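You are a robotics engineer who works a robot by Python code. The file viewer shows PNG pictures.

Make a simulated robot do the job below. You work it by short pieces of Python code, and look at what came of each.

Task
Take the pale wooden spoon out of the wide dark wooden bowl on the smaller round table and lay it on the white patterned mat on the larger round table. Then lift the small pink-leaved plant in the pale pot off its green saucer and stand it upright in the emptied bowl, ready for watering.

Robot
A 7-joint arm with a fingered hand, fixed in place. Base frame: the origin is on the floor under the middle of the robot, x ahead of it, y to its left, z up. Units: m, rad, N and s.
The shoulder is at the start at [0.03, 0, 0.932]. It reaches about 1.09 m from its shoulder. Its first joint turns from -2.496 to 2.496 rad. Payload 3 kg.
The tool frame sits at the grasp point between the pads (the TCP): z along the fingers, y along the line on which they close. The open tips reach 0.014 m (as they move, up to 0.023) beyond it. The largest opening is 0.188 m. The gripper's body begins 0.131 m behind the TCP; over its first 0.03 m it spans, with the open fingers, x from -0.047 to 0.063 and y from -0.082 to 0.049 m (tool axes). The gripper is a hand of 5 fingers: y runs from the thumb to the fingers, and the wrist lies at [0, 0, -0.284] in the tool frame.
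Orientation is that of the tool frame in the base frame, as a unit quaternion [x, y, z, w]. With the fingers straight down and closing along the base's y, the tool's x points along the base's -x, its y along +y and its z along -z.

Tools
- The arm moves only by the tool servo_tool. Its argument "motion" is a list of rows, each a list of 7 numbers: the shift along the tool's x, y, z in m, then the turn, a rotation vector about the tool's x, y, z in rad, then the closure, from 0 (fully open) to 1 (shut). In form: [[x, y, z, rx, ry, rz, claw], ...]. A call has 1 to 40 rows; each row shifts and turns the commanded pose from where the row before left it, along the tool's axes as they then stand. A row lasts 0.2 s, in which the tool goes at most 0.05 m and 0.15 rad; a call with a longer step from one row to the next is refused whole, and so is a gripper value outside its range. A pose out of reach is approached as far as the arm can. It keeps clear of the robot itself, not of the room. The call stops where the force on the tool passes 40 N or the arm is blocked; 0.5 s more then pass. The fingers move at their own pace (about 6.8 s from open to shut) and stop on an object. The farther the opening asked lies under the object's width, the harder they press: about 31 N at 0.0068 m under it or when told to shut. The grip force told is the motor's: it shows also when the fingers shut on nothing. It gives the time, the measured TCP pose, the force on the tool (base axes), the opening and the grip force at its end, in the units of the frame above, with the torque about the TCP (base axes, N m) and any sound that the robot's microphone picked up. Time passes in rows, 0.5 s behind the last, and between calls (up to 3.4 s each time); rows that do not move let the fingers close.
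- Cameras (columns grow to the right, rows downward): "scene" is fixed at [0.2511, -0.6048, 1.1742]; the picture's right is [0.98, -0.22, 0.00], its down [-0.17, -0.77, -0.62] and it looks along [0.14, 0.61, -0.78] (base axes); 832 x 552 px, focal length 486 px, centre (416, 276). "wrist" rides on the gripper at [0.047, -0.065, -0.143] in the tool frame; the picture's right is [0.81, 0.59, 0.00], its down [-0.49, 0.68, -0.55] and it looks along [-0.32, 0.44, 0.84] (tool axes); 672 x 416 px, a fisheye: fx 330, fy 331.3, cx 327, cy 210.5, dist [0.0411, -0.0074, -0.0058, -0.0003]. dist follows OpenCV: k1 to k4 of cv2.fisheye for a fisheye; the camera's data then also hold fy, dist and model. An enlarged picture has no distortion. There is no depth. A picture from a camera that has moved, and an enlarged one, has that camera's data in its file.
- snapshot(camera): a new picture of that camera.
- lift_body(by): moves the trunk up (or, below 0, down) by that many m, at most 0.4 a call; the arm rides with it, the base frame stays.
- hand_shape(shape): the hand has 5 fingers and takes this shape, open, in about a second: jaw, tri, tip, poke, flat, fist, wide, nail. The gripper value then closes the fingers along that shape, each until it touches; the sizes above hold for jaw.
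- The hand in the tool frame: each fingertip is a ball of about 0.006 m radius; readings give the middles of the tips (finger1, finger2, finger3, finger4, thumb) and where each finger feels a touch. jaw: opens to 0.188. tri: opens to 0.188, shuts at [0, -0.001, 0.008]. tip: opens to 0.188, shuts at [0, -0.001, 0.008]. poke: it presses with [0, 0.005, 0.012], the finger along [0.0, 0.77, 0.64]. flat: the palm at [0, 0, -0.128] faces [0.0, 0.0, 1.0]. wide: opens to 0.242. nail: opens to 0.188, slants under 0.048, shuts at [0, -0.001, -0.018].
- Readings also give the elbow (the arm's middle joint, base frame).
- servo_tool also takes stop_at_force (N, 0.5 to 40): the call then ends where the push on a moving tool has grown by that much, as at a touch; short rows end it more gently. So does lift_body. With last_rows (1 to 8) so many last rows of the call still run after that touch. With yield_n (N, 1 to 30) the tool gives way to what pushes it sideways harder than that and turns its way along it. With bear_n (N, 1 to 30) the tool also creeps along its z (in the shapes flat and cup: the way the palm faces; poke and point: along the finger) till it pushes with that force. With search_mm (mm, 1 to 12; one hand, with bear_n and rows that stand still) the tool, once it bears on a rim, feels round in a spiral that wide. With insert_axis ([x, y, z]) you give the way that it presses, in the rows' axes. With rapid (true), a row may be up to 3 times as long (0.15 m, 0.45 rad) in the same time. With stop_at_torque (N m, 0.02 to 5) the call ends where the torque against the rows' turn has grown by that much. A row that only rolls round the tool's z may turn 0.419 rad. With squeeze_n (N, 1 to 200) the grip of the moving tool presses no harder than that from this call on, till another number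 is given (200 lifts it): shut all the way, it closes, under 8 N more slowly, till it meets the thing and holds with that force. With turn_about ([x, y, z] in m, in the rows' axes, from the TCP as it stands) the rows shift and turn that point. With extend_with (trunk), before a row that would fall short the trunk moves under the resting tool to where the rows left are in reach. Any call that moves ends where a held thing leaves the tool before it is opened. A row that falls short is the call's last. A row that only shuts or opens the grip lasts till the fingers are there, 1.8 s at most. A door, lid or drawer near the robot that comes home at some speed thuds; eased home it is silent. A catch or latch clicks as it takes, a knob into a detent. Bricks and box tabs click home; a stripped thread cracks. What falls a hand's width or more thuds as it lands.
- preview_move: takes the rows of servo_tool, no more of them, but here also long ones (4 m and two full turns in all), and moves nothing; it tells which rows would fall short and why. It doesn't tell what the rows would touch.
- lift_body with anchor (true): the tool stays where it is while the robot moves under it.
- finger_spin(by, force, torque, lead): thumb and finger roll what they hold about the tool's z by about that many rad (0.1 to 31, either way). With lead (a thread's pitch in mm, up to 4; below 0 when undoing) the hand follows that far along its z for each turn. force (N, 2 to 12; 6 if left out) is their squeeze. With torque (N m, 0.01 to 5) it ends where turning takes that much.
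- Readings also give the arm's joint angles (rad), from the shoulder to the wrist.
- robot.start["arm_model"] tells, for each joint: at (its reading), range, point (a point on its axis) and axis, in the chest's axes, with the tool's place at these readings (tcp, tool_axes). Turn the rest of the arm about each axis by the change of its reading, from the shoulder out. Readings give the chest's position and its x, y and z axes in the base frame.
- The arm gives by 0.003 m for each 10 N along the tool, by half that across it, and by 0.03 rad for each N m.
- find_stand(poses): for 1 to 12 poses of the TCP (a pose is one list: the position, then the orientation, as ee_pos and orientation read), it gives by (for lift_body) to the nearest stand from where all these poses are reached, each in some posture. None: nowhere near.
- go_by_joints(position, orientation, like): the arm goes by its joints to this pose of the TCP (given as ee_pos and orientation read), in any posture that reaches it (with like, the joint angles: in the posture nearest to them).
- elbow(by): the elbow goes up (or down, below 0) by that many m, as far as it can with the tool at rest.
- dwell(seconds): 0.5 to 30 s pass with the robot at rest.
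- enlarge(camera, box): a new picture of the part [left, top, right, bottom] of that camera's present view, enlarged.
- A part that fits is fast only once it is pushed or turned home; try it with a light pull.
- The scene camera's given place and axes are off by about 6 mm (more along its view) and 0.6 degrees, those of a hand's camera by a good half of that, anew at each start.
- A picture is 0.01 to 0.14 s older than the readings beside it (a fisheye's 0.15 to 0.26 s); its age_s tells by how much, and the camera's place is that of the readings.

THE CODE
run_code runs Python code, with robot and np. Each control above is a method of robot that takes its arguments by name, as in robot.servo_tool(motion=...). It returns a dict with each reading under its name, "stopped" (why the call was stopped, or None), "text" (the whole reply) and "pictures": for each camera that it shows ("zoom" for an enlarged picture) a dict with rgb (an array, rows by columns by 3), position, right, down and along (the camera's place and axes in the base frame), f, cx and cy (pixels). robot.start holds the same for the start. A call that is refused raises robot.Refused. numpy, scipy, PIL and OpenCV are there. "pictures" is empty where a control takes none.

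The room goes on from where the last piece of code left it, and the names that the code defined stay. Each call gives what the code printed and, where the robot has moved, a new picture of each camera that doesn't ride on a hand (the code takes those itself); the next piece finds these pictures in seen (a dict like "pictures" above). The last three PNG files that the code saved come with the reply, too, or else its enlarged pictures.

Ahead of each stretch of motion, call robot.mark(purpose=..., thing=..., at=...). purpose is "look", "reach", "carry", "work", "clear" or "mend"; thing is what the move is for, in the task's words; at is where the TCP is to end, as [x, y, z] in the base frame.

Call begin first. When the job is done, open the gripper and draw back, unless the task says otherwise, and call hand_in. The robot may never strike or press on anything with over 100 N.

Request:
begin()

```text
The code runs in /workdir/runs/start0.
time: 0.0
ee_pos: [0.3921, 0.3654, 0.6531]
orientation: [0.001, 1.0, 0.0, -0.001]
wrist_force: [0.8, 0.1, 0.5]
torque: [0.02, -0.02, 0.0]
finger_gap: 0.1877
finger_force: 0.1
shape: jaw
fingertips: [[0.0954, -0.0309, 0.0075], [0.0591, 0.0812, 0.0073], [-0.0586, 0.0813, 0.0083], [-0.0948, -0.0313, 0.0083], [0.0004, -0.1001, 0.0078]]
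joint angles: [-0.665, 0.389, -0.115, 0.325, 0.145, 0.223, -0.808]
elbow: [0.3129, 0.2869, 1.1419]
trunk travel left (down, up): [-0.04, 0.45]
chest position: [-0.0007, -0.0002, 1.0158]
chest axes: [[1.0, 0.0, 0.0], [0.0, 1.0, 0.0], [0.0, 0.0, 1.0]]
at 0 s; pictures: scene
```

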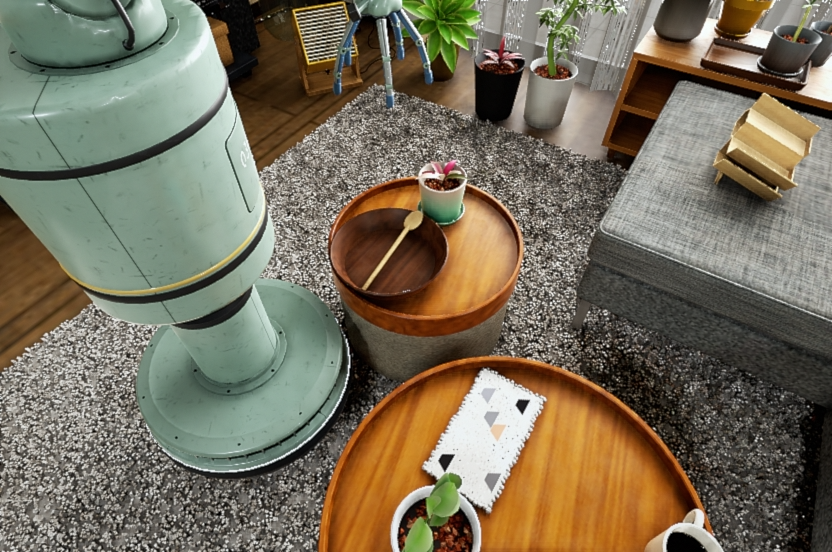

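```python
import json
from PIL import Image
print({k:(v if k not in('pictures',) else None) for k,v in robot.start.items()})
def save(p,name): Image.fromarray(np.asarray(p['rgb']).astype(np.uint8)).save(name)
s0=robot.start['pictures']['scene']
print({k:v for k,v in s0.items() if k!='rgb'})
w0=robot.snapshot(camera='wrist')['pictures']['wrist']
print({k:v for k,v in w0.items() if k!='rgb'})
save(w0,'w0.png')
z0=robot.enlarge(camera='scene',box=[320,140,530,320])['pictures']['zoom']
print({k:v for k,v in z0.items() if k!='rgb'})
save(z0,'z0.png')
z1=robot.enlarge(camera='scene',box=[370,350,600,552])['pictures']['zoom']
save(z1,'z1.png')
```

```text
{'stopped': None, 'text': 'time: 0.0\nee_pos: [0.3921, 0.3654, 0.6531]\norientation: [0.001, 1.0, 0.0, -0.001]\nwrist_force: [0.8, 0.1, 0.5]\ntorque: [0.02, -0.02, 0.0]\nfinger_gap: 0.1877\nfinger_force: 0.1\nshape: jaw\nfingertips: [[0.0954, -0.0309, 0.0075], [0.0591, 0.0812, 0.0073], [-0.0586, 0.0813, 0.0083], [-0.0948, -0.0313, 0.0083], [0.0004, -0.1001, 0.0078]]\njoint angles: [-0.665, 0.389, -0.115, 0.325, 0.145, 0.223, -0.808]\nelbow: [0.3129, 0.2869, 1.1419]\ntrunk travel left (down, up): [-0.04, 0.45]\nchest position: [-0.0007, -0.0002, 1.0158]\nchest axes: [[1.0, 0.0, 0.0], [0.0, 1.0, 0.0], [0.0, 0.0, 1.0]]', 'time': 0.0, 'ee_pos': [0.3921, 0.3654, 0.6531], 'orientation': [0.001, 1.0, 0.0, -0.001], 'wrist_force': [0.8, 0.1, 0.5], 'torque': [0.02, -0.02, 0.0], 'finger_gap': 0.1877, 'finger_force': 0.1, 'shape': 'jaw', 'fingertips': [[0.0954, -0.0309, 0.0075], [0.0591, 0.0812, 0.0073], [-0.0586, 0.0813, 0.0083], [-0.0948, -0.0313, 0.0083], [0.0004, -0.1001, 0.0078]], 'joint angles': [-0.665, 0.389, -0.115, 0.325, 0.145, 0.223, -0.808], 'elbow': [0.3129, 0.2869, 1.1419], 'trunk travel left (down, up)': [-0.04, 0.45], 'chest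 position': [-0.0007, -0.0002, 1.0158], 'chest axes': [[1.0, 0.0, 0.0], [0.0, 1.0, 0.0], [0.0, 0.0, 1.0]], 'pictures': None, 'arm_model': {'at': [-0.66497, 0.38991, -0.11519, 0.32463, 0.14556, 0.22288, -0.80756], 'range': [[-2.46091, 2.46091], [-0.41888, 0.64577], [-0.62832, 0.62832], [-0.29671, 0.64577], [-2.86234, 2.86234], [-0.68068, 0.68068], [-3.00197, 3.00197]], 'point': [[0.03, 0.0, -0.085], [0.0817, 0.0405, 0.0992], [0.1649, 0.1146, 0.1463], [0.3106, 0.2871, 0.1248], [0.3377, 0.3131, 0.0773], [0.3915, 0.3647, -0.0807], [0.3914, 0.3647, -0.1407]], 'axis': [[0.0, 0.0, -1.0], [-1.8513, 2.3606, 0.0], [0.6145, 0.4819, -1.8413], [-3.0651, 2.5451, -0.3568], [0.4477, 0.4292, -0.7844], [-2.074, 2.1676, 0.0023], [-0.0004, 0.0007, -1.0]], 'slides': [False, False, False, False, False, False, False], 'tcp': [0.3913, 0.3649, -0.3646], 'tool_axes': [[-1.0, -0.0001, 0.0004], [-0.0001, 1.0, 0.0007], [-0.0004, 0.0007, -1.0]]}}
{'position': array([ 0.2511, -0.6048,  1.1742]), 'right': array([ 0.9758, -0.2185,  0.    ]), 'down': array([-0.1713, -0.765 , -0.6208]), 'along': array([ 0.1356,  0.6058, -0.7839]), 'f': 486.0, 'cx': 416.0, 'cy': 276.0, 'age_s': 0.028}
{'position': array([0.3442, 0.2991, 0.7959]), 'right': array([-0.809 ,  0.5879,  0.0018]), 'down': array([0.4936, 0.6777, 0.545 ]), 'along': array([ 0.3192,  0.4419, -0.8384]), 'f': 330.0, 'cx': 327.0, 'cy': 210.5, 'fy': 331.3, 'dist': array([ 0.0411, -0.0074, -0.0058, -0.0003]), 'model': 'fisheye', 'age_s': 0.232}
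{'position': array([ 0.2511, -0.6048,  1.1742]), 'right': array([ 0.9758, -0.2185,  0.    ]), 'down': array([-0.1713, -0.765 , -0.6208]), 'along': array([ 0.1356,  0.6058, -0.7839]), 'f': 1490.5, 'cx': 388.4, 'cy': 417.1, 'age_s': 0.028}
at 0 s; pictures: w0.png, z0.png, z1.png
```

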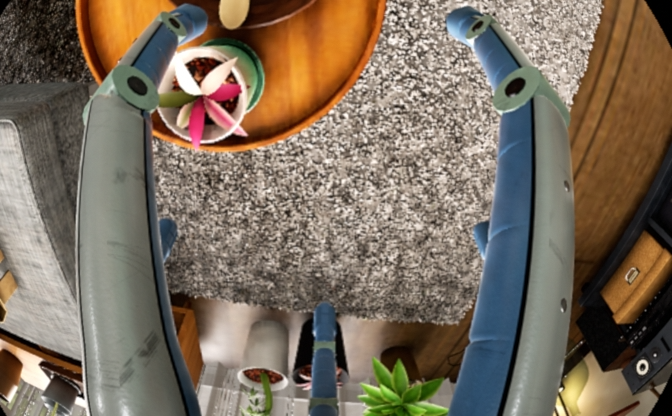

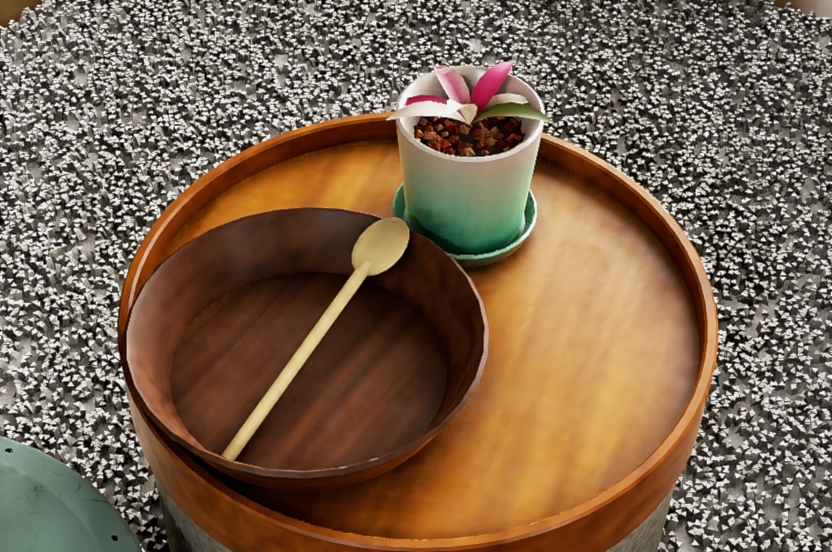

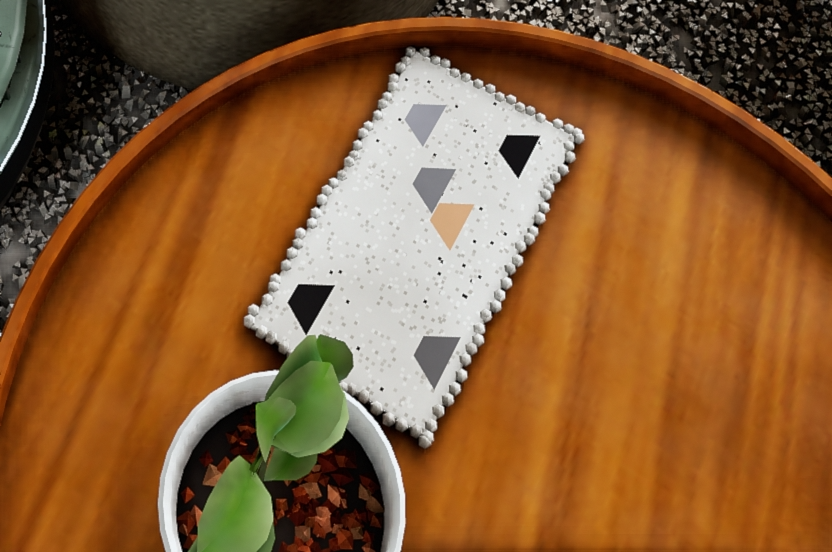

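```python
import cv2
from scipy.spatial.transform import Rotation as R
from scipy.optimize import least_squares
def ray(p,u,v):
    if p.get('model')=='fisheye':
        K=np.array([[p['f'],0,p['cx']],[0,p['fy'],p['cy']],[0,0,1.]])
        x,y=cv2.fisheye.undistortPoints(np.array([[[u,v]]],float),K,np.array(p['dist'],float))[0,0]
    else:
        x=(u-p['cx'])/p['f'];y=(v-p['cy'])/p.get('fy',p['f'])
    d=np.array(p['along'])+x*np.array(p['right'])+y*np.array(p['down'])
    return np.array(p['position'],float),d/np.linalg.norm(d)
def proj(p,X):
    X=np.atleast_2d(X)-np.array(p['position'])
    c=np.stack([X@p['right'],X@p['down'],X@p['along']],1)
    if p.get('model')=='fisheye':
        r=np.hypot(c[:,0],c[:,1]);th=np.arctan2(r,c[:,2]);k=p['dist']
        td=th*(1+k[0]*th**2+k[1]*th**4+k[2]*th**6+k[3]*th**8)
        return np.stack([p['cx']+p['f']*td*c[:,0]/r,p['cy']+p['fy']*td*c[:,1]/r],1)
    return np.stack([p['cx']+p['f']*c[:,0]/c[:,2],p['cy']+p.get('fy',p['f'])*c[:,1]/c[:,2]],1)
def atz(p,u,v,z):
    o,d=ray(p,u,v);return o+d*(z-o[2])/d[2]
def tri(*obs):
    A=np.zeros((3,3));b=np.zeros(3);rs=[ray(*o) for o in obs]
    for o,d in rs:
        M=np.eye(3)-np.outer(d,d);A+=M;b+=M@o
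    X=np.linalg.solve(A,b)
    return X,[float(np.linalg.norm(np.cross(X-o,d))) for o,d in rs]
np.set_printoptions(precision=4,suppress=True)
wz0=robot.enlarge(camera='wrist',box=[130,0,330,160])['pictures']['zoom']
print({k:v for k,v in wz0.items() if k!='rgb'})
save(wz0,'wz0.png')
z2=robot.enlarge(camera='scene',box=[380,145,520,238])['pictures']['zoom']
save(z2,'z2.png')
z3=robot.enlarge(camera='scene',box=[315,200,480,310])['pictures']['zoom']
save(z3,'z3.png')
```

```text
{'position': array([0.3442, 0.2991, 0.7959]), 'right': array([-0.809 ,  0.5879,  0.0018]), 'down': array([0.4936, 0.6777, 0.545 ]), 'along': array([ 0.3192,  0.4419, -0.8384]), 'f': 848.3, 'cx': 663.1, 'cy': 753.9, 'age_s': 0.232}
at 0 s; pictures: wz0.png, z2.png, z3.png
```

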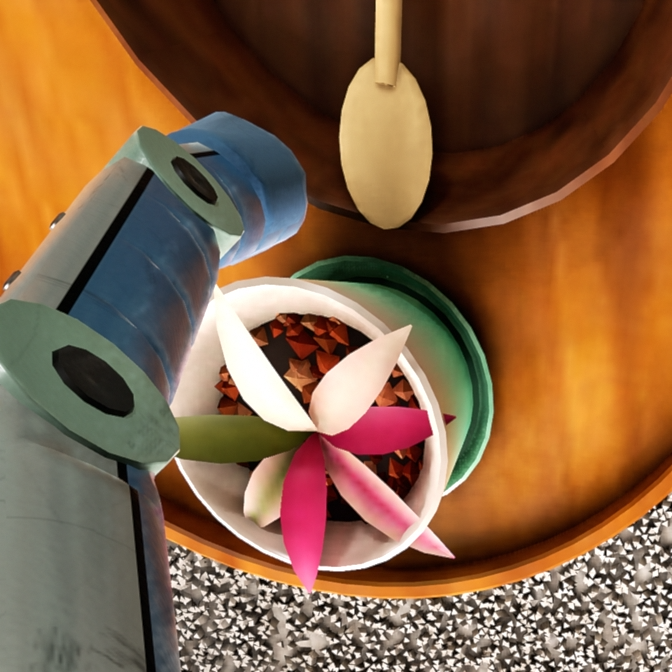

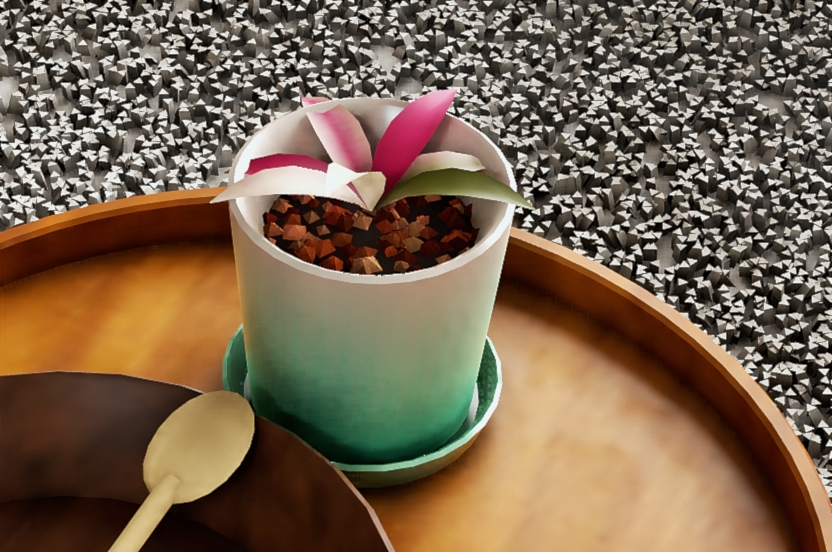

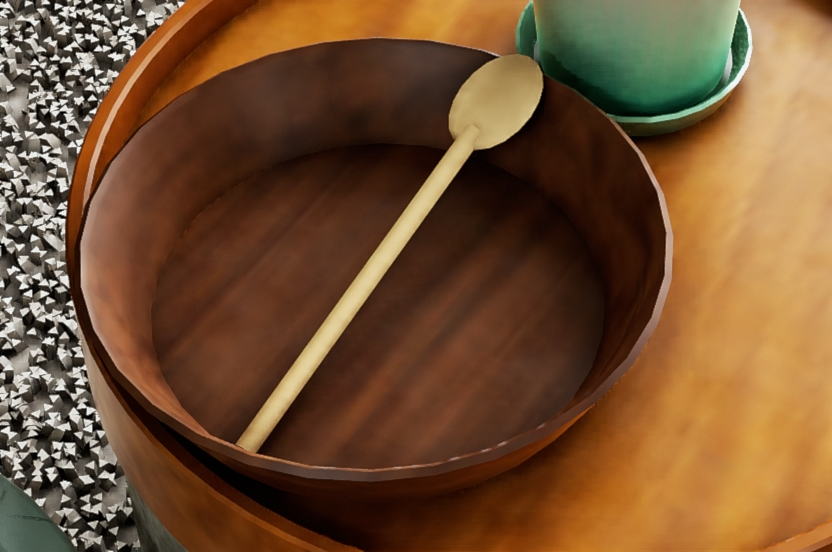

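```python
for n,a,b in [('neck',(wz0,385,84),(z3,474,127)),('tip',(wz0,388,229),(z3,527,56)),('pink',(wz0,310,590),(z2,455,89)),('lp',(wz0,455,558),(z2,303,98)),('white',(wz0,411,325),(z2,210,202)),('ctr',(wz0,318,433),(z2,372,212))]:
    print(n,*tri(a,b))
def fitcircle(obs,x0,fixz=None):
    def res(x):
        z=x[2] if fixz is None else fixz
        return [np.linalg.norm(atz(p,u,v,z)[:2]-x[:2])-x[3] for p,u,v in obs]
    r=least_squares(res,x0);return r.x,np.abs(r.fun).max()
potrim=[(z2,*q) for q in [(229,195),(250,245),(300,273),(370,284),(440,275),(490,247),(516,190),(495,140),(370,97),(270,124),(240,155)]]+[(wz0,*q) for q in [(280,277),(340,291),(400,340),(440,410),(447,470),(425,530),(380,562),(330,571),(260,557),(205,510),(178,462),(230,285)]]
print('potrim',fitcircle(potrim,[.5,.29,.39,.05]))
bowlrim=[(z3,*q) for q in [(80,250),(90,200),(135,130),(220,74),(300,48),(380,38),(470,47),(600,108),(645,160),(672,240),(660,320),(600,400),(500,455),(375,480),(260,468),(160,420),(100,345)]]+[(wz0,*q) for q in [(442,233),(500,223),(560,197),(620,153),(665,103),(330,211),(180,105),(130,55),(95,5)]]
print('bowlrim',fitcircle(bowlrim,[.35,.15,.35,.13]))
sau=[(z2,*q) for q in [(223,370),(240,328),(502,380),(490,340),(480,430),(430,462),(370,472)]]+[(wz0,*q) for q in [(295,274),(350,255),(410,268),(460,310),(490,380),(488,435),(450,492)]]
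print('saucer',fitcircle(sau,[.5,.29,.3,.06]))
tab=[(z0,*q) for q in [(118,320),(150,228),(220,162),(300,128),(380,113),(560,138),(640,185),(700,260),(718,330),(700,400)]]+[(w0,*q) for q in [(77,20),(90,68),(160,141),(220,152),(280,141),(340,98),(375,45),(386,5)]]
print('table rim',fitcircle(tab,[.45,.2,.3,.22]))
```

```text
neck [0.4139 0.196  0.3381] [0.0005181312647579596, 0.000518131264757982]
tip [0.4494 0.2342 0.3416] [0.001422401615974616, 0.001422401615974587]
pink [0.567  0.3252 0.4099] [0.005485793857179044, 0.005485793857178907]
lp [0.5097 0.3581 0.3884] [0.004607290233392778, 0.0046072902333928285]
white [0.4484 0.2731 0.4113] [0.002664715093274984, 0.002664715093274902]
ctr [0.5189 0.278  0.3902] [0.0041027709723641505, 0.004102770972364182]
potrim (array([0.5196, 0.2775, 0.4027, 0.0609]), np.float64(0.007730504451103036))
bowlrim (array([0.3553, 0.1367, 0.3348, 0.1365]), np.float64(0.00403903111966511))
saucer (array([0.5158, 0.2771, 0.2997, 0.0608]), np.float64(0.003921781525409222))
table rim (array([0.4511, 0.1738, 0.3022, 0.24  ]), np.float64(0.011044065721717483))
at 0 s; pictures: none, as the robot has not moved
```

```python
from PIL import ImageDraw
def pose(r): return np.array(r['ee_pos']),R.from_quat(r['orientation'])
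def tips(r):
    p,q=pose(r);return p+q.apply(np.array(r['fingertips']))
def overlay(p,pts,name,col=(255,0,0),rad=3,scale=1):
    im=Image.fromarray(np.asarray(p['rgb']).astype(np.uint8))
    if scale!=1: im=im.resize((im.width*scale,im.height*scale),Image.LANCZOS)
    d=ImageDraw.Draw(im)
    for u,v in proj(p,pts):
        u=(u+.5)*scale-.5;v=(v+.5)*scale-.5
        d.ellipse([u-rad,v-rad,u+rad,v+rad],outline=col)
    im.save(name)
z4=robot.enlarge(camera='scene',box=[300,0,470,120])['pictures']['zoom']
T=tips(robot.start);print(T,proj(z4,T),proj(w0,T))
overlay(z4,T,'a.png');overlay(w0,T,'b.png',scale=2)
```

```text
[[0.2966 0.3347 0.6458]
 [0.3331 0.4467 0.6459]
 [0.4508 0.4466 0.6447]
 [0.4868 0.3339 0.6446]
 [0.3915 0.2653 0.6453]] [[195.1696 369.3153]
 [243.5427 237.2399]
 [486.4693 213.3888]
 [613.4212 323.7923]
 [434.9638 428.7589]] [[459.6326  27.7457]
 [483.6026 231.6568]
 [327.2223 310.613 ]
 [170.9642 229.4844]
 [196.0477  26.6914]]
at 0 s; pictures: a.png, b.png
```

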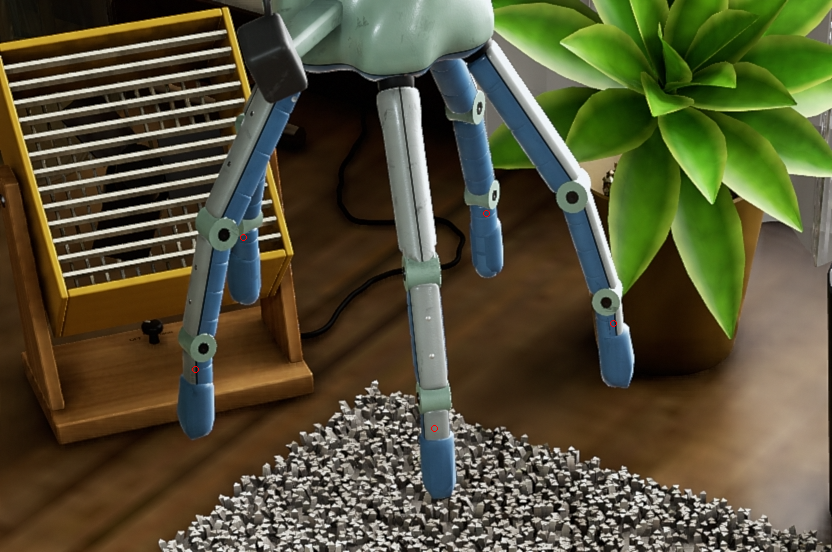

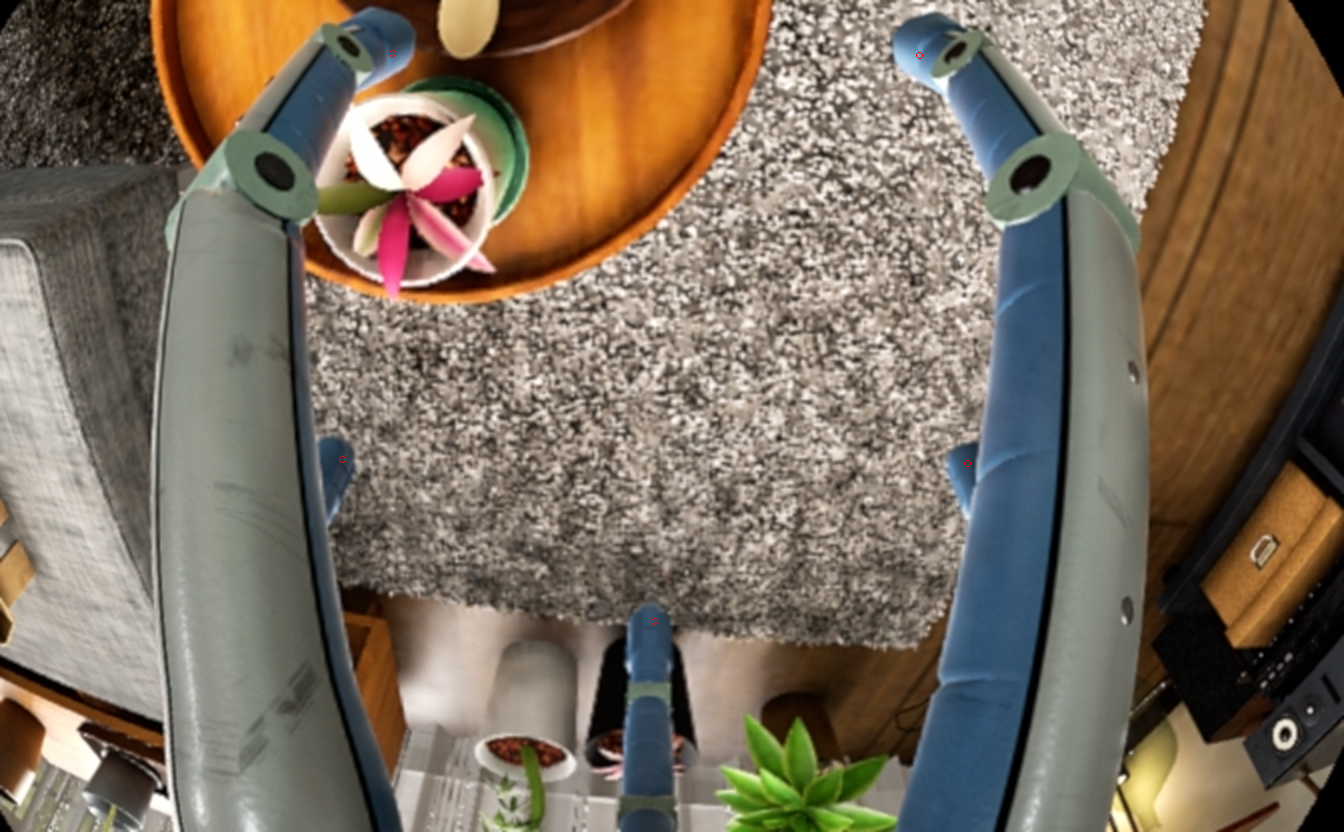

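```python
CAL=np.zeros(12)
def cal(p,c=None):
    c=CAL if c is None else c
    isS=np.allclose(p['position'],s0['position'],atol=1e-3)
    k=c[:6] if isS else c[6:]
    M=np.stack([p['right'],p['down'],p['along']],1)
    M2=M@R.from_rotvec(k[3:]).as_matrix()
    q=dict(p);q['position']=np.array(p['position'])+M@k[:3];q['right'],q['down'],q['along']=M2.T
    return q
known=[(z4,T[i],uv,2.5) for i,uv in enumerate([(197,423),(245,292),(487,264),(618,374),(439,483)])]
known+=[(w0,T[i],np.array(uv)/2,2.5) for i,uv in enumerate([(918,44),(966,462),(649,621),(335,455),(388,40)])]
shared={'neck':[(wz0,385,84),(z3,474,127)],'tip':[(wz0,388,229),(z3,527,56)],'pink':[(wz0,310,590),(z2,455,89)],'lp':[(wz0,455,558),(z2,303,98)],'white':[(wz0,411,325),(z2,210,202)],'ctr':[(wz0,318,433),(z2,372,212)]}
circles={'pot':(potrim,[.52,.28,.40,.06]),'bowl':(bowlrim,[.355,.137,.335,.136]),'sau':(sau,[.516,.277,.3,.06]),'tab':(tab,[.45,.17,.3,.24])}
def bundle():
    global CAL
    names=list(shared);cn=list(circles)
    x0=np.concatenate([CAL]+[tri(*[(cal(p),u,v) for p,u,v in shared[n]])[0] for n in names]+[circles[n][1] for n in cn])
    sig=np.array([.005,.005,.008,.01,.01,.01,.003,.003,.004,.006,.006,.006])
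    def res(x):
        c=x[:12];r=list(c/sig);cache={}
        def C(p):
            if id(p) not in cache: cache[id(p)]=cal(p,c)
            return cache[id(p)]
        for p,X,uv,s in known: r+=list((proj(C(p),X)[0]-uv)/s)
        for i,n in enumerate(names):
            X=x[12+3*i:15+3*i]
            for p,u,v in shared[n]: r+=list((proj(C(p),X)[0]-(u,v))/(1.0 if p.get('model') else 2.5))
        o=12+3*len(names)
        for i,n in enumerate(cn):
            k=x[o+4*i:o+4*i+4]
            for p,u,v in circles[n][0]: r.append((np.linalg.norm(atz(C(p),u,v,k[2])[:2]-k[:2])-k[3])/.002)
        return np.array(r)
    s=least_squares(res,x0,loss='soft_l1',x_scale=.01)
    CAL=s.x[:12];print('cal',CAL,'rms',np.sqrt(np.mean(s.fun**2)),'max',np.abs(s.fun).max())
    out={}
    for i,n in enumerate(names): out[n]=s.x[12+3*i:15+3*i]
    o=12+3*len(names)
    for i,n in enumerate(cn): out[n]=s.x[o+4*i:o+4*i+4]
    for k,v in out.items(): print(k,v)
    return out
B=bundle()
for z in (.27,.28,.30): print(z,atz(cal(z3),246,447,z))
bb=[(z3,*q) for q in [(152,320),(165,255),(210,203),(280,162),(370,145),(440,148),(530,190),(590,255),(605,310),(590,375),(175,400)]]
for z in (.26,.27,.28,.29): print(z,fitcircle([(cal(p),u,v) for p,u,v in bb],[.35,.13,z,.1],fixz=z))
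for z in (.30,.35,.40,.45):
    c=np.array([atz(cal(z1),u,v,z) for u,v in [(412,50),(582,133),(428,443),(248,320)]]);print(z,c[:,:2].tolist(),np.linalg.norm(c-np.roll(c,1,0),axis=1))
```

```text
cal [-0.0025 -0.0084  0.0056  0.0144 -0.0016  0.0074  0.0011  0.0018  0.0023
  0.0019  0.0002 -0.0047] rms 0.47383384536778955 max 2.441734597320569
neck [0.4117 0.2041 0.3653]
tip [0.4456 0.2403 0.37  ]
pink [0.5585 0.327  0.4358]
lp [0.5021 0.3564 0.4194]
white [0.4443 0.2772 0.4387]
ctr [0.5123 0.2821 0.4167]
pot [0.5119 0.2811 0.4298 0.058 ]
bowl [0.353  0.1433 0.3649 0.1337]
sau [0.5106 0.2805 0.3305 0.0595]
tab [0.4454 0.1804 0.3368 0.2297]
0.27 [0.2814 0.1158 0.27  ]
0.28 [0.2811 0.1079 0.28  ]
0.3 [0.2804 0.0922 0.3   ]
0.26 (array([0.3589, 0.1964, 0.2601, 0.1127]), np.float64(0.0025456242612683505))
0.27 (array([0.3577, 0.1877, 0.2556, 0.1115]), np.float64(0.0025177867660603065))
0.28 (array([0.3565, 0.1791, 0.28  , 0.1103]), np.float64(0.002489967772095397))
0.29 (array([0.3553, 0.1704, 0.2919, 0.109 ]), np.float64(0.0024621554272940965))
0.3 [[0.4838318971325314, -0.1617992018611511], [0.5801468306455221, -0.2511979597354236], [0.4108422806935391, -0.4191701321390019], [0.3211452945188501, -0.32340408823676275]] [0.2293 0.1314 0.2385 0.1312]
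0.35 [[0.47051986026014714, -0.18651994281948064], [0.5613314750451802, -0.27081056387092844], [0.40170078216286453, -0.4291850096453372], [0.31712897321513106, -0.33889092158303546]] [0.2162 0.1239 0.2249 0.1237]
0.4 [[0.45720782338776284, -0.2112406837778103], [0.5425161194448385, -0.29042316800643336], [0.3925592836321899, -0.4391998871516725], [0.31311265191141197, -0.3543777549293083]] [0.2031 0.1164 0.2112 0.1162]
0.45 [[0.4438957865153786, -0.2359614247361399], [0.5237007638444966, -0.3100357721419382], [0.3834177851015153, -0.4492147646580078], [0.30909633060769287, -0.369864588275581]] [0.19   0.1089 0.1976 0.1087]
at 0 s; pictures: none, as the robot has not moved
```

```python
from scipy.spatial.transform import Slerp
def plane(p,a,b):
    o,d1=ray(cal(p),*a);_,d2=ray(cal(p),*b);n=np.cross(d1,d2);return o,n/np.linalg.norm(n)
o1,n1=plane(z3,(246,447),(470,134));o2,n2=plane(wz0,(389,0),(385.5,80))
a=np.cross(n1,n2);a/=np.linalg.norm(a);a*=np.sign(a[0]);print('axis',a)
def frame(x,zhint=(0,0,-1)):
    x=np.array(x,float);x/=np.linalg.norm(x);y=np.cross(zhint,x);y/=np.linalg.norm(y);return R.from_matrix(np.stack([x,y,np.cross(x,y)],1))
def torows(p0,q0,P,Q,C):
    rows=[];p,q=np.array(p0),q0
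    for pn,qn,c in zip(P,Q,C):
        rows.append([*map(float,q.inv().apply(pn-p)),*map(float,(q.inv()*qn).as_rotvec()),float(c)]);p,q=pn,qn
    return rows
def ease(n):
    t=np.arange(1,n+1)/n;return t*t*(3-2*t)
def bez(ctrl,s):
    from math import comb
    ctrl=np.array(ctrl,float);n=len(ctrl)-1;t=np.linspace(0,1,400)
    c=sum(comb(n,i)*(t**i*(1-t)**(n-i))[:,None]*ctrl[i] for i in range(n+1))
    L=np.r_[0,np.cumsum(np.linalg.norm(np.diff(c,axis=0),axis=1))]
    if L[-1]<1e-9: return np.repeat(ctrl[:1],len(s),0)
    return np.stack([np.interp(s*L[-1],L,c[:,k]) for k in range(3)],1)
def path(r,via,q1,c,n):
    p0,q0=pose(r);s=ease(n)
    P=bez([p0,*via],s);Q=Slerp([0,1],R.concatenate([q0,q1]))(s)
    C=np.full(n,c) if np.isscalar(c) else c
    return torows(p0,q0,P,Q,C)
def show(r):
    print(r['text'])
last=robot.start
ax=np.array([.69,.70,.17]);ax/=np.linalg.norm(ax)
qg=frame(-ax);G=np.array([.377,.169,.357])
pre=G-qg.apply([0,0,.12])
rows=path(last,[[.375,.19,.62],pre],qg,.53,16)
print(pre,np.abs(rows).max(0))
print(robot.preview_move(motion=rows+[[0,0,.04,0,0,0,.53]]*3)['text'])
qv=frame([-.7,-.7,0])
print(robot.find_stand(poses=[[*G,*qg.as_quat()],[.43,-.31,.37,*qv.as_quat()],[.512,.281,.38,*qv.as_quat()],[.353,.143,.38,*qv.as_quat()],[.353,.143,.47,*qv.as_quat()]])['text'])
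```

```text
axis [0.6959 0.685  0.2155]
[0.3626 0.1544 0.4752] [0.0123 0.0221 0.0192 0.0063 0.0153 0.0739 0.53  ]
every row is in reach
fingertips at the last pose, as now bent (base frame): [[0.335, 0.081, 0.331], [0.28, 0.185, 0.338], [0.361, 0.268, 0.358], [0.466, 0.215, 0.364], [0.45, 0.1, 0.348]]
by: None
at 0 s; pictures: scene
```

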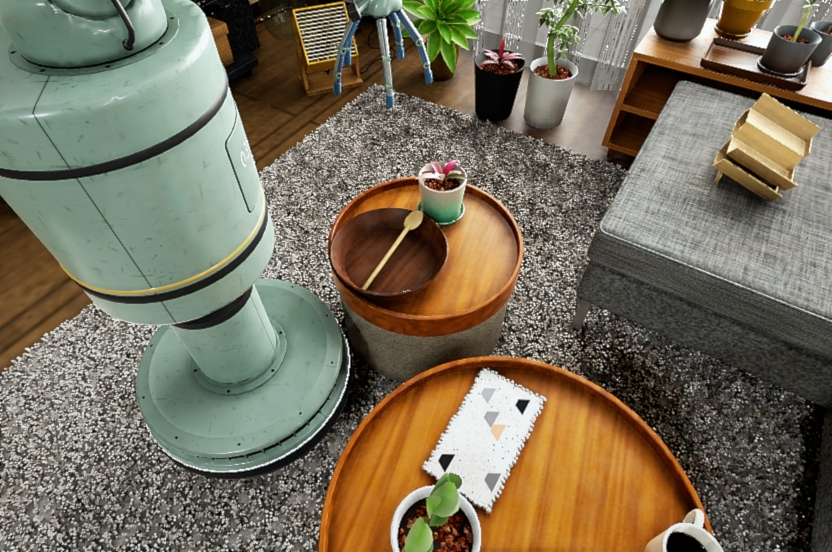

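```python
for ps in [[*G,*qg.as_quat()],[.43,-.31,.37,*qv.as_quat()],[.512,.281,.38,*qv.as_quat()],[.512,.281,.40,*qv.as_quat()],[.353,.143,.38,*qv.as_quat()],[.353,.143,.47,*qv.as_quat()]]:
    print(np.array(ps[:3]),robot.find_stand(poses=[ps])['text'])
    p0,q0=pose(last)
    print('   ',robot.preview_move(motion=torows(p0,q0,[np.array(ps[:3])],[R.from_quat(ps[3:])],[.5]))['text'])
```

```text
[0.377 0.169 0.357] by: 0.0
    every row is in reach
fingertips at the last pose, as now bent (base frame): [[0.335, 0.081, 0.332], [0.28, 0.185, 0.338], [0.361, 0.268, 0.358], [0.466, 0.215, 0.364], [0.449, 0.1, 0.348]]
[ 0.43 -0.31  0.37] by: None
    would fall short: row 1 (row 1: joint 2 at its end (1 is at the shoulder); short by 0.042 m and 0.052 rad; no clear posture reaches the last pose from here; it does with the tool turned by [-0.192, -0.192, 0.0] rad about the base axes; with extend_with the robot looks for a place from which the rows are in reach)
fingertips at the last pose, as now bent (base frame): [[0.386, -0.399, 0.36], [0.332, -0.295, 0.36], [0.415, -0.211, 0.361], [0.52, -0.265, 0.361], [0.502, -0.381, 0.361]]
[0.512 0.281 0.38 ] by: None
    would fall short: row 1 (row 1: joint 2 at its end (1 is at the shoulder); short by 0.064 m and 0.157 rad; no clear posture reaches the last pose from here; with extend_with the robot looks for a place from which the rows are in reach)
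fingertips at the last pose, as now bent (base frame): [[0.467, 0.192, 0.371], [0.413, 0.296, 0.371], [0.496, 0.38, 0.371], [0.601, 0.326, 0.371], [0.583, 0.21, 0.371]]
[0.512 0.281 0.4  ] by: None
    would fall short: row 1 (row 1: joint 2 at its end (1 is at the shoulder); short by 0.045 m and 0.122 rad; no clear posture reaches the last pose from here; it does with the tool turned by [0.192, -0.192, 0.0] rad about the base axes; with extend_with the robot looks for a place from which the rows are in reach)
fingertips at the last pose, as now bent (base frame): [[0.467, 0.192, 0.391], [0.413, 0.296, 0.391], [0.496, 0.38, 0.391], [0.601, 0.326, 0.391], [0.583, 0.21, 0.391]]
[0.353 0.143 0.38 ] by: 0.0
    every row is in reach
fingertips at the last pose, as now bent (base frame): [[0.308, 0.053, 0.371], [0.254, 0.158, 0.37], [0.337, 0.242, 0.371], [0.442, 0.188, 0.371], [0.424, 0.072, 0.371]]
[0.353 0.143 0.47 ] by: 0.0
    every row is in reach
fingertips at the last pose, as now bent (base frame): [[0.308, 0.053, 0.461], [0.254, 0.158, 0.46], [0.337, 0.241, 0.461], [0.442, 0.188, 0.461], [0.424, 0.072, 0.461]]
at 0 s; pictures: scene
```

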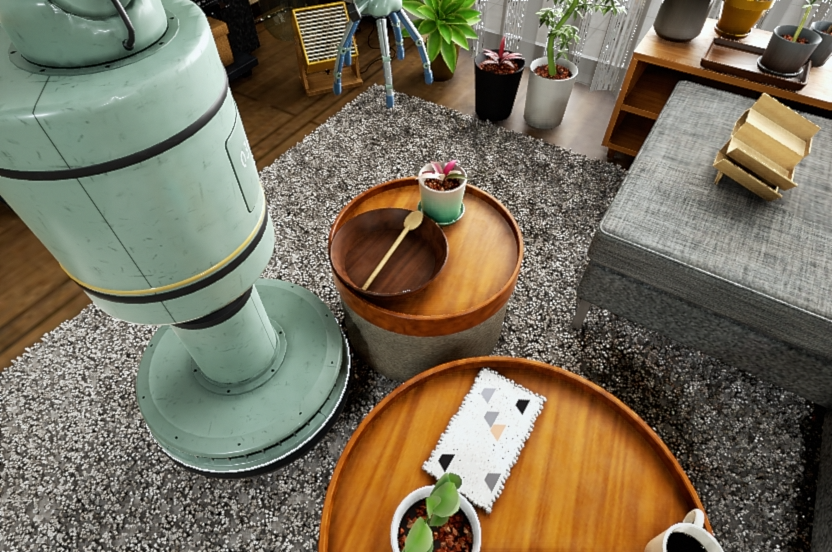

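```python
AM=robot.start['arm_model'];lo,hi=np.array(AM['range']).T
def fk(j,chest):
    Rm=np.eye(3);t=np.array(chest,float);pts=[]
    for a0,pt,axx,ji in zip(AM['at'],AM['point'],AM['axis'],j):
        pt=np.array(pt);pts.append(Rm@pt+t)
        Ri=R.from_rotvec(np.array(axx)*(ji-a0)).as_matrix()
        t=t+Rm@(pt-Ri@pt);Rm=Rm@Ri
    return Rm@AM['tcp']+t,R.from_matrix(Rm@np.array(AM['tool_axes']).T),np.array(pts)
def ik(p,q,dz=0,j0=None):
    ch=np.array(robot.start['chest position'])+[0,0,dz]
    def res(j):
        a,b,_=fk(j,ch);return np.r_[a-p,.3*(b*q.inv()).as_rotvec()]
    best=None
    az=-np.arctan2(p[1],p[0]-.03)
    for s in ([j0] if j0 is not None else [[az,.6,0,.3,0,.1,k] for k in(-1.5,1.5)]):
        r=least_squares(res,np.clip(s,lo+1e-3,hi-1e-3),bounds=(lo,hi),max_nfev=60)
        if best is None or r.cost<best.cost: best=r
    return best.x,np.linalg.norm(best.fun)
def lean(p,ang,q):
    u=np.array([p[0]-.03,p[1],0]);u/=np.linalg.norm(u)
    return R.from_rotvec(np.cross([0,0,-1],u)*ang)*q
qv=frame([.7,.7,0])
for name,P in [('mat',[atz(cal(z1),418,230,z)+[0,0,.012] for z in(.25,.3,.35,.4,.45)]),('pot',[np.array([.512,.281,z]) for z in (.37,.39,.41)]),('bowl',[np.array([.353,.143,.385])])]:
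  for p in P:
    for dz in (0,-.038):
        print(name,p,dz,[round(ik(p,lean(p,np.radians(t),qv),dz)[1],3) for t in (0,5,10,15,20,25,30)])
```

```text
mat [ 0.4572 -0.2744  0.262 ] 0 [np.float64(0.156), np.float64(0.151), np.float64(0.147), np.float64(0.146), np.float64(0.147), np.float64(0.149), np.float64(0.154)]
mat [ 0.4572 -0.2744  0.262 ] -0.038 [np.float64(0.122), np.float64(0.116), np.float64(0.112), np.float64(0.109), np.float64(0.11), np.float64(0.113), np.float64(0.118)]
mat [ 0.4461 -0.2917  0.312 ] 0 [np.float64(0.112), np.float64(0.105), np.float64(0.101), np.float64(0.098), np.float64(0.098), np.float64(0.101), np.float64(0.106)]
mat [ 0.4461 -0.2917  0.312 ] -0.038 [np.float64(0.08), np.float64(0.072), np.float64(0.066), np.float64(0.062), np.float64(0.062), np.float64(0.065), np.float64(0.07)]
mat [ 0.4349 -0.309   0.362 ] 0 [np.float64(0.071), np.float64(0.062), np.float64(0.056), np.float64(0.052), np.float64(0.051), np.float64(0.053), np.float64(0.059)]
mat [ 0.4349 -0.309   0.362 ] -0.038 [np.float64(0.043), np.float64(0.032), np.float64(0.023), np.float64(0.017), np.float64(0.015), np.float64(0.017), np.float64(0.023)]
mat [ 0.4238 -0.3263  0.412 ] 0 [np.float64(0.036), np.float64(0.024), np.float64(0.014), np.float64(0.007), np.float64(0.004), np.float64(0.006), np.float64(0.012)]
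mat [ 0.4238 -0.3263  0.412 ] -0.038 [np.float64(0.012), np.float64(0.0), np.float64(0.0), np.float64(0.0), np.float64(0.0), np.float64(0.0), np.float64(0.0)]
mat [ 0.4126 -0.3436  0.462 ] 0 [np.float64(0.007), np.float64(0.0), np.float64(0.0), np.float64(0.0), np.float64(0.0), np.float64(0.0), np.float64(0.0)]
mat [ 0.4126 -0.3436  0.462 ] -0.038 [np.float64(0.0), np.float64(0.0), np.float64(0.0), np.float64(0.0), np.float64(0.0), np.float64(0.0), np.float64(0.0)]
pot [0.512 0.281 0.37 ] 0 [np.float64(0.091), np.float64(0.08), np.float64(0.072), np.float64(0.065), np.float64(0.062), np.float64(0.061), np.float64(0.063)]
pot [0.512 0.281 0.37 ] -0.038 [np.float64(0.065), np.float64(0.053), np.float64(0.042), np.float64(0.034), np.float64(0.028), np.float64(0.026), np.float64(0.028)]
pot [0.512 0.281 0.39 ] 0 [np.float64(0.077), np.float64(0.065), np.float64(0.056), np.float64(0.048), np.float64(0.044), np.float64(0.043), np.float64(0.045)]
pot [0.512 0.281 0.39 ] -0.038 [np.float64(0.053), np.float64(0.04), np.float64(0.028), np.float64(0.018), np.float64(0.011), np.float64(0.008), np.float64(0.01)]
pot [0.512 0.281 0.41 ] 0 [np.float64(0.064), np.float64(0.052), np.float64(0.041), np.float64(0.032), np.float64(0.027), np.float64(0.024), np.float64(0.026)]
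pot [0.512 0.281 0.41 ] -0.038 [np.float64(0.042), np.float64(0.028), np.float64(0.015), np.float64(0.004), np.float64(0.0), np.float64(0.0), np.float64(0.0)]
bowl [0.353 0.143 0.385] 0 [np.float64(0.0), np.float64(0.0), np.float64(0.003), np.float64(0.011), np.float64(0.022), np.float64(0.034), np.float64(0.048)]
bowl [0.353 0.143 0.385] -0.038 [np.float64(0.0), np.float64(0.0), np.float64(0.0), np.float64(0.0), np.float64(0.0), np.float64(0.004), np.float64(0.02)]
at 0 s; pictures: none, as the robot has not moved
```

```python
def fs(p,q): return robot.find_stand(poses=[[*map(float,p),*map(float,q.as_quat())]]).get('by')
def pv(p,q,r=None):
    p0,q0=pose(last if r is None else r)
    return robot.preview_move(motion=torows(p0,q0,[np.array(p)],[q],[.5]))['text'].split('\n')[0]
import time;t0=time.time()
for name,P in [('mat',[atz(cal(z1),418,230,z)+[0,0,.012] for z in(.33,.36,.4)]),('pot',[np.array([.512,.281,z]) for z in (.37,.385,.40,.415)])]:
  for p in P:
    print(name,p,[fs(p,lean(p,np.radians(t),qv)) for t in (0,8,15,22,30)],round(time.time()-t0))
p=np.array([.512,.281,.39]);print(pv(p,lean(p,np.radians(20),qv)))
p=np.array([.512,.281,.41]);print(pv(p,lean(p,np.radians(20),qv)))
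big=[(cal(s0),u,v) for u,v in [(319,545),(326,490),(345,445),(375,405),(410,378),(450,361),(490,355),(540,362),(590,380),(640,413),(680,460),(708,515)]]
for z in(.35,.4,.45): print(fitcircle(big,[.5,-.5,z,.35],fixz=z))
```

```text
mat [ 0.4394 -0.302   0.342 ] [None, None, None, None, None] 0
mat [ 0.4327 -0.3124  0.372 ] [None, None, 0.0, 0.0, None] 1
mat [ 0.4238 -0.3263  0.412 ] [0.0, 0.0, 0.0, 0.0, 0.0] 1
pot [0.512 0.281 0.37 ] [None, None, None, None, None] 2
pot [0.512 0.281 0.385] [None, None, None, None, None] 2
pot [0.512 0.281 0.4  ] [None, None, 0.0, 0.0, 0.0] 2
pot [0.512 0.281 0.415] [None, 0.0, 0.0, 0.0, 0.0] 3
every row is in reach
every row is in reach
(array([ 0.4344, -0.46  ,  0.35  ,  0.3032]), np.float64(0.0036796675295983072))
(array([ 0.4233, -0.4681,  0.4002,  0.2848]), np.float64(0.0034566660602589616))
(array([ 0.4121, -0.4763, -2.2647,  0.2664]), np.float64(0.003233701638766906))
at 0 s; pictures: scene
```

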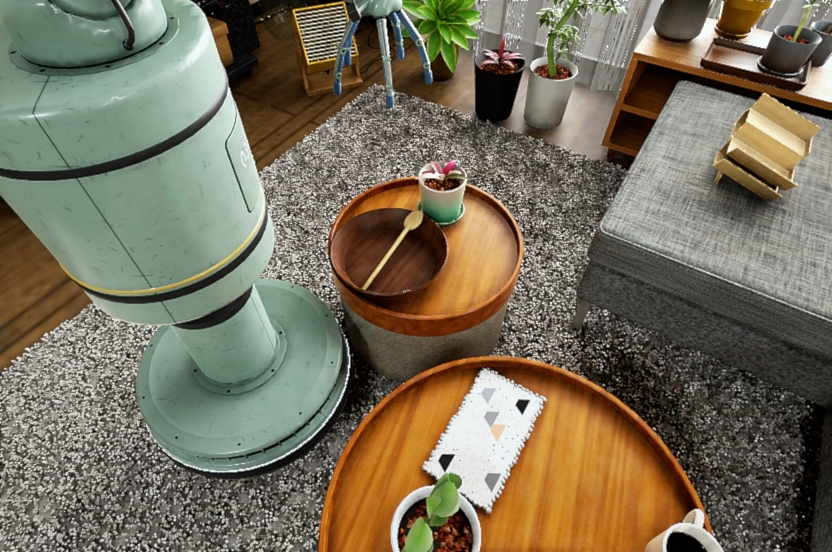

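```python
ax=np.array([.693,.697,.185]);ax/=np.linalg.norm(ax)
qg=frame(ax);G=np.array([.377,.169,.357])
pre=G-qg.apply([0,0,.11])
rows=path(last,[[.37,.18,.62],pre],qg,.52,25)
print(pre,np.abs(rows).max(0))
t=robot.preview_move(motion=rows+[[0,0,.04,0,0,0,.52]]*3)['text'];print(t)
if t.startswith('every'):
    robot.mark(purpose='reach',thing='pale wooden spoon',at=G.tolist())
    last=robot.servo_tool(motion=rows);show(last)
    r1=last
    w1=robot.snapshot(camera='wrist')['pictures']['wrist'];overlay(w1,tips(last),'w1.png',scale=2)
```

```text
[0.3627 0.1546 0.4651] [0.0129 0.014  0.0128 0.0132 0.0054 0.1405 0.52  ]
every row is in reach
fingertips at the last pose, as now bent (base frame): [[0.423, 0.259, 0.356], [0.478, 0.155, 0.349], [0.396, 0.073, 0.327], [0.292, 0.127, 0.32], [0.309, 0.241, 0.338]]
time: 5.3
ee_pos: [0.3629, 0.1537, 0.4638]
orientation: [0.919, 0.383, 0.086, -0.035]
wrist_force: [-0.1, 0.0, 0.4]
torque: [0.01, 0.0, 0.01]
finger_gap: 0.0898
finger_force: 0.0
shape: jaw
fingertips: [[0.0485, -0.0161, 0.0066], [0.0305, 0.0417, 0.0072], [-0.0299, 0.0411, 0.0072], [-0.0471, -0.0156, 0.0078], [-0.0004, -0.0507, 0.0075]]
joint angles: [-0.864, 0.508, 0.541, 0.443, -0.396, -0.103, 0.946]
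elbow: [0.3469, 0.0955, 0.9766]
joints allow a turn about the tool's z of: [1.92, -4.014]
trunk travel left (down, up): [-0.04, 0.45]
chest position: [-0.0008, -0.0002, 1.0158]
chest axes: [[1.0, 0.0, 0.0001], [0.0, 1.0, 0.0], [-0.0001, 0.0, 1.0]]
at 5 s; pictures: scene, w1.png
```

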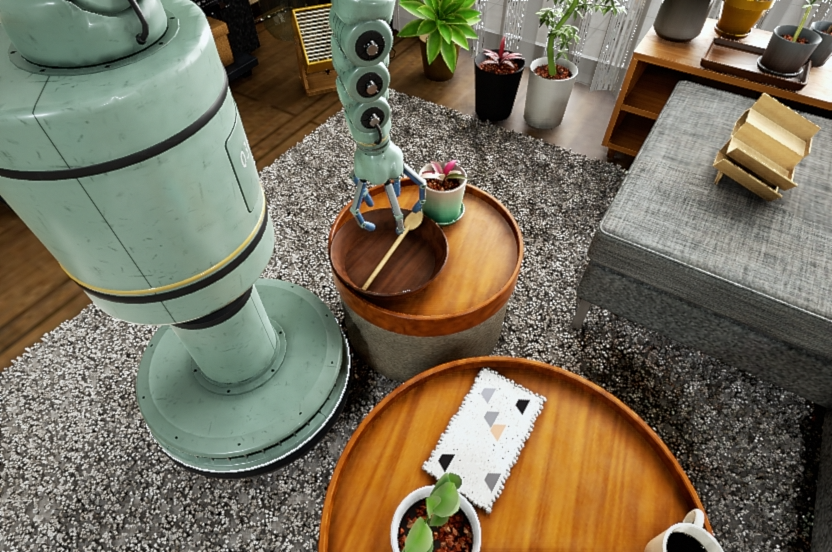

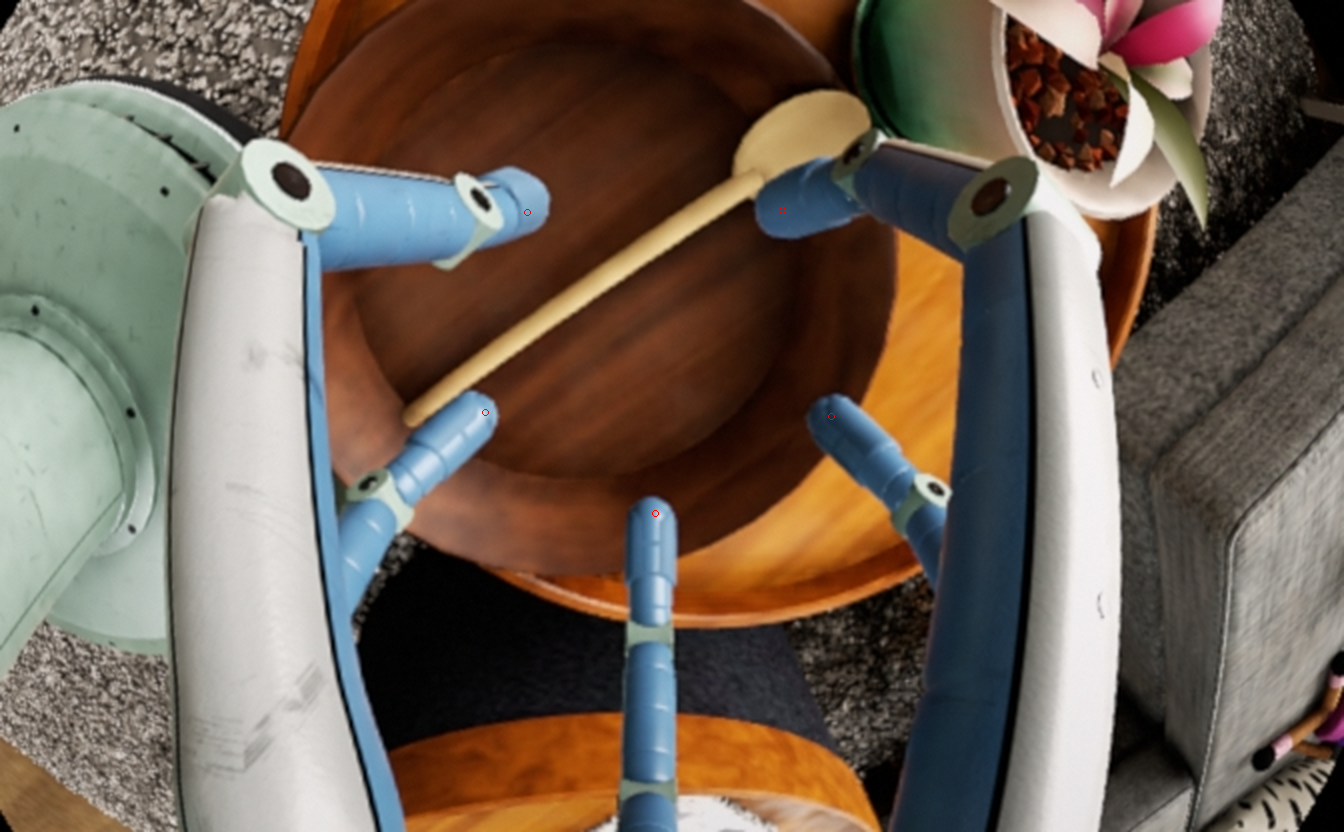

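```python
wz1=robot.enlarge(camera='wrist',box=[180,20,460,240])['pictures']['zoom'];save(wz1,'wz1.png')
wz2=robot.enlarge(camera='wrist',box=[180,290,460,416])['pictures']['zoom'];save(wz2,'wz2.png')
z5=robot.enlarge(camera='scene',box=[310,140,470,246])['pictures']['zoom'];overlay(cal(z5),tips(r1),'z5.png')
print(proj(cal(z5),tips(r1)))
print(proj(cal(wz1),[B['neck'],B['tip']]))
```

```text
[[452.3096 289.2566]
 [547.3891 370.5591]
 [467.737  478.1548]
 [327.901  457.6416]
 [320.5242 344.1906]]
[[466.5918 260.5777]
 [589.3336 163.0331]]
at 5 s; pictures: wz1.png, wz2.png, z5.png
```

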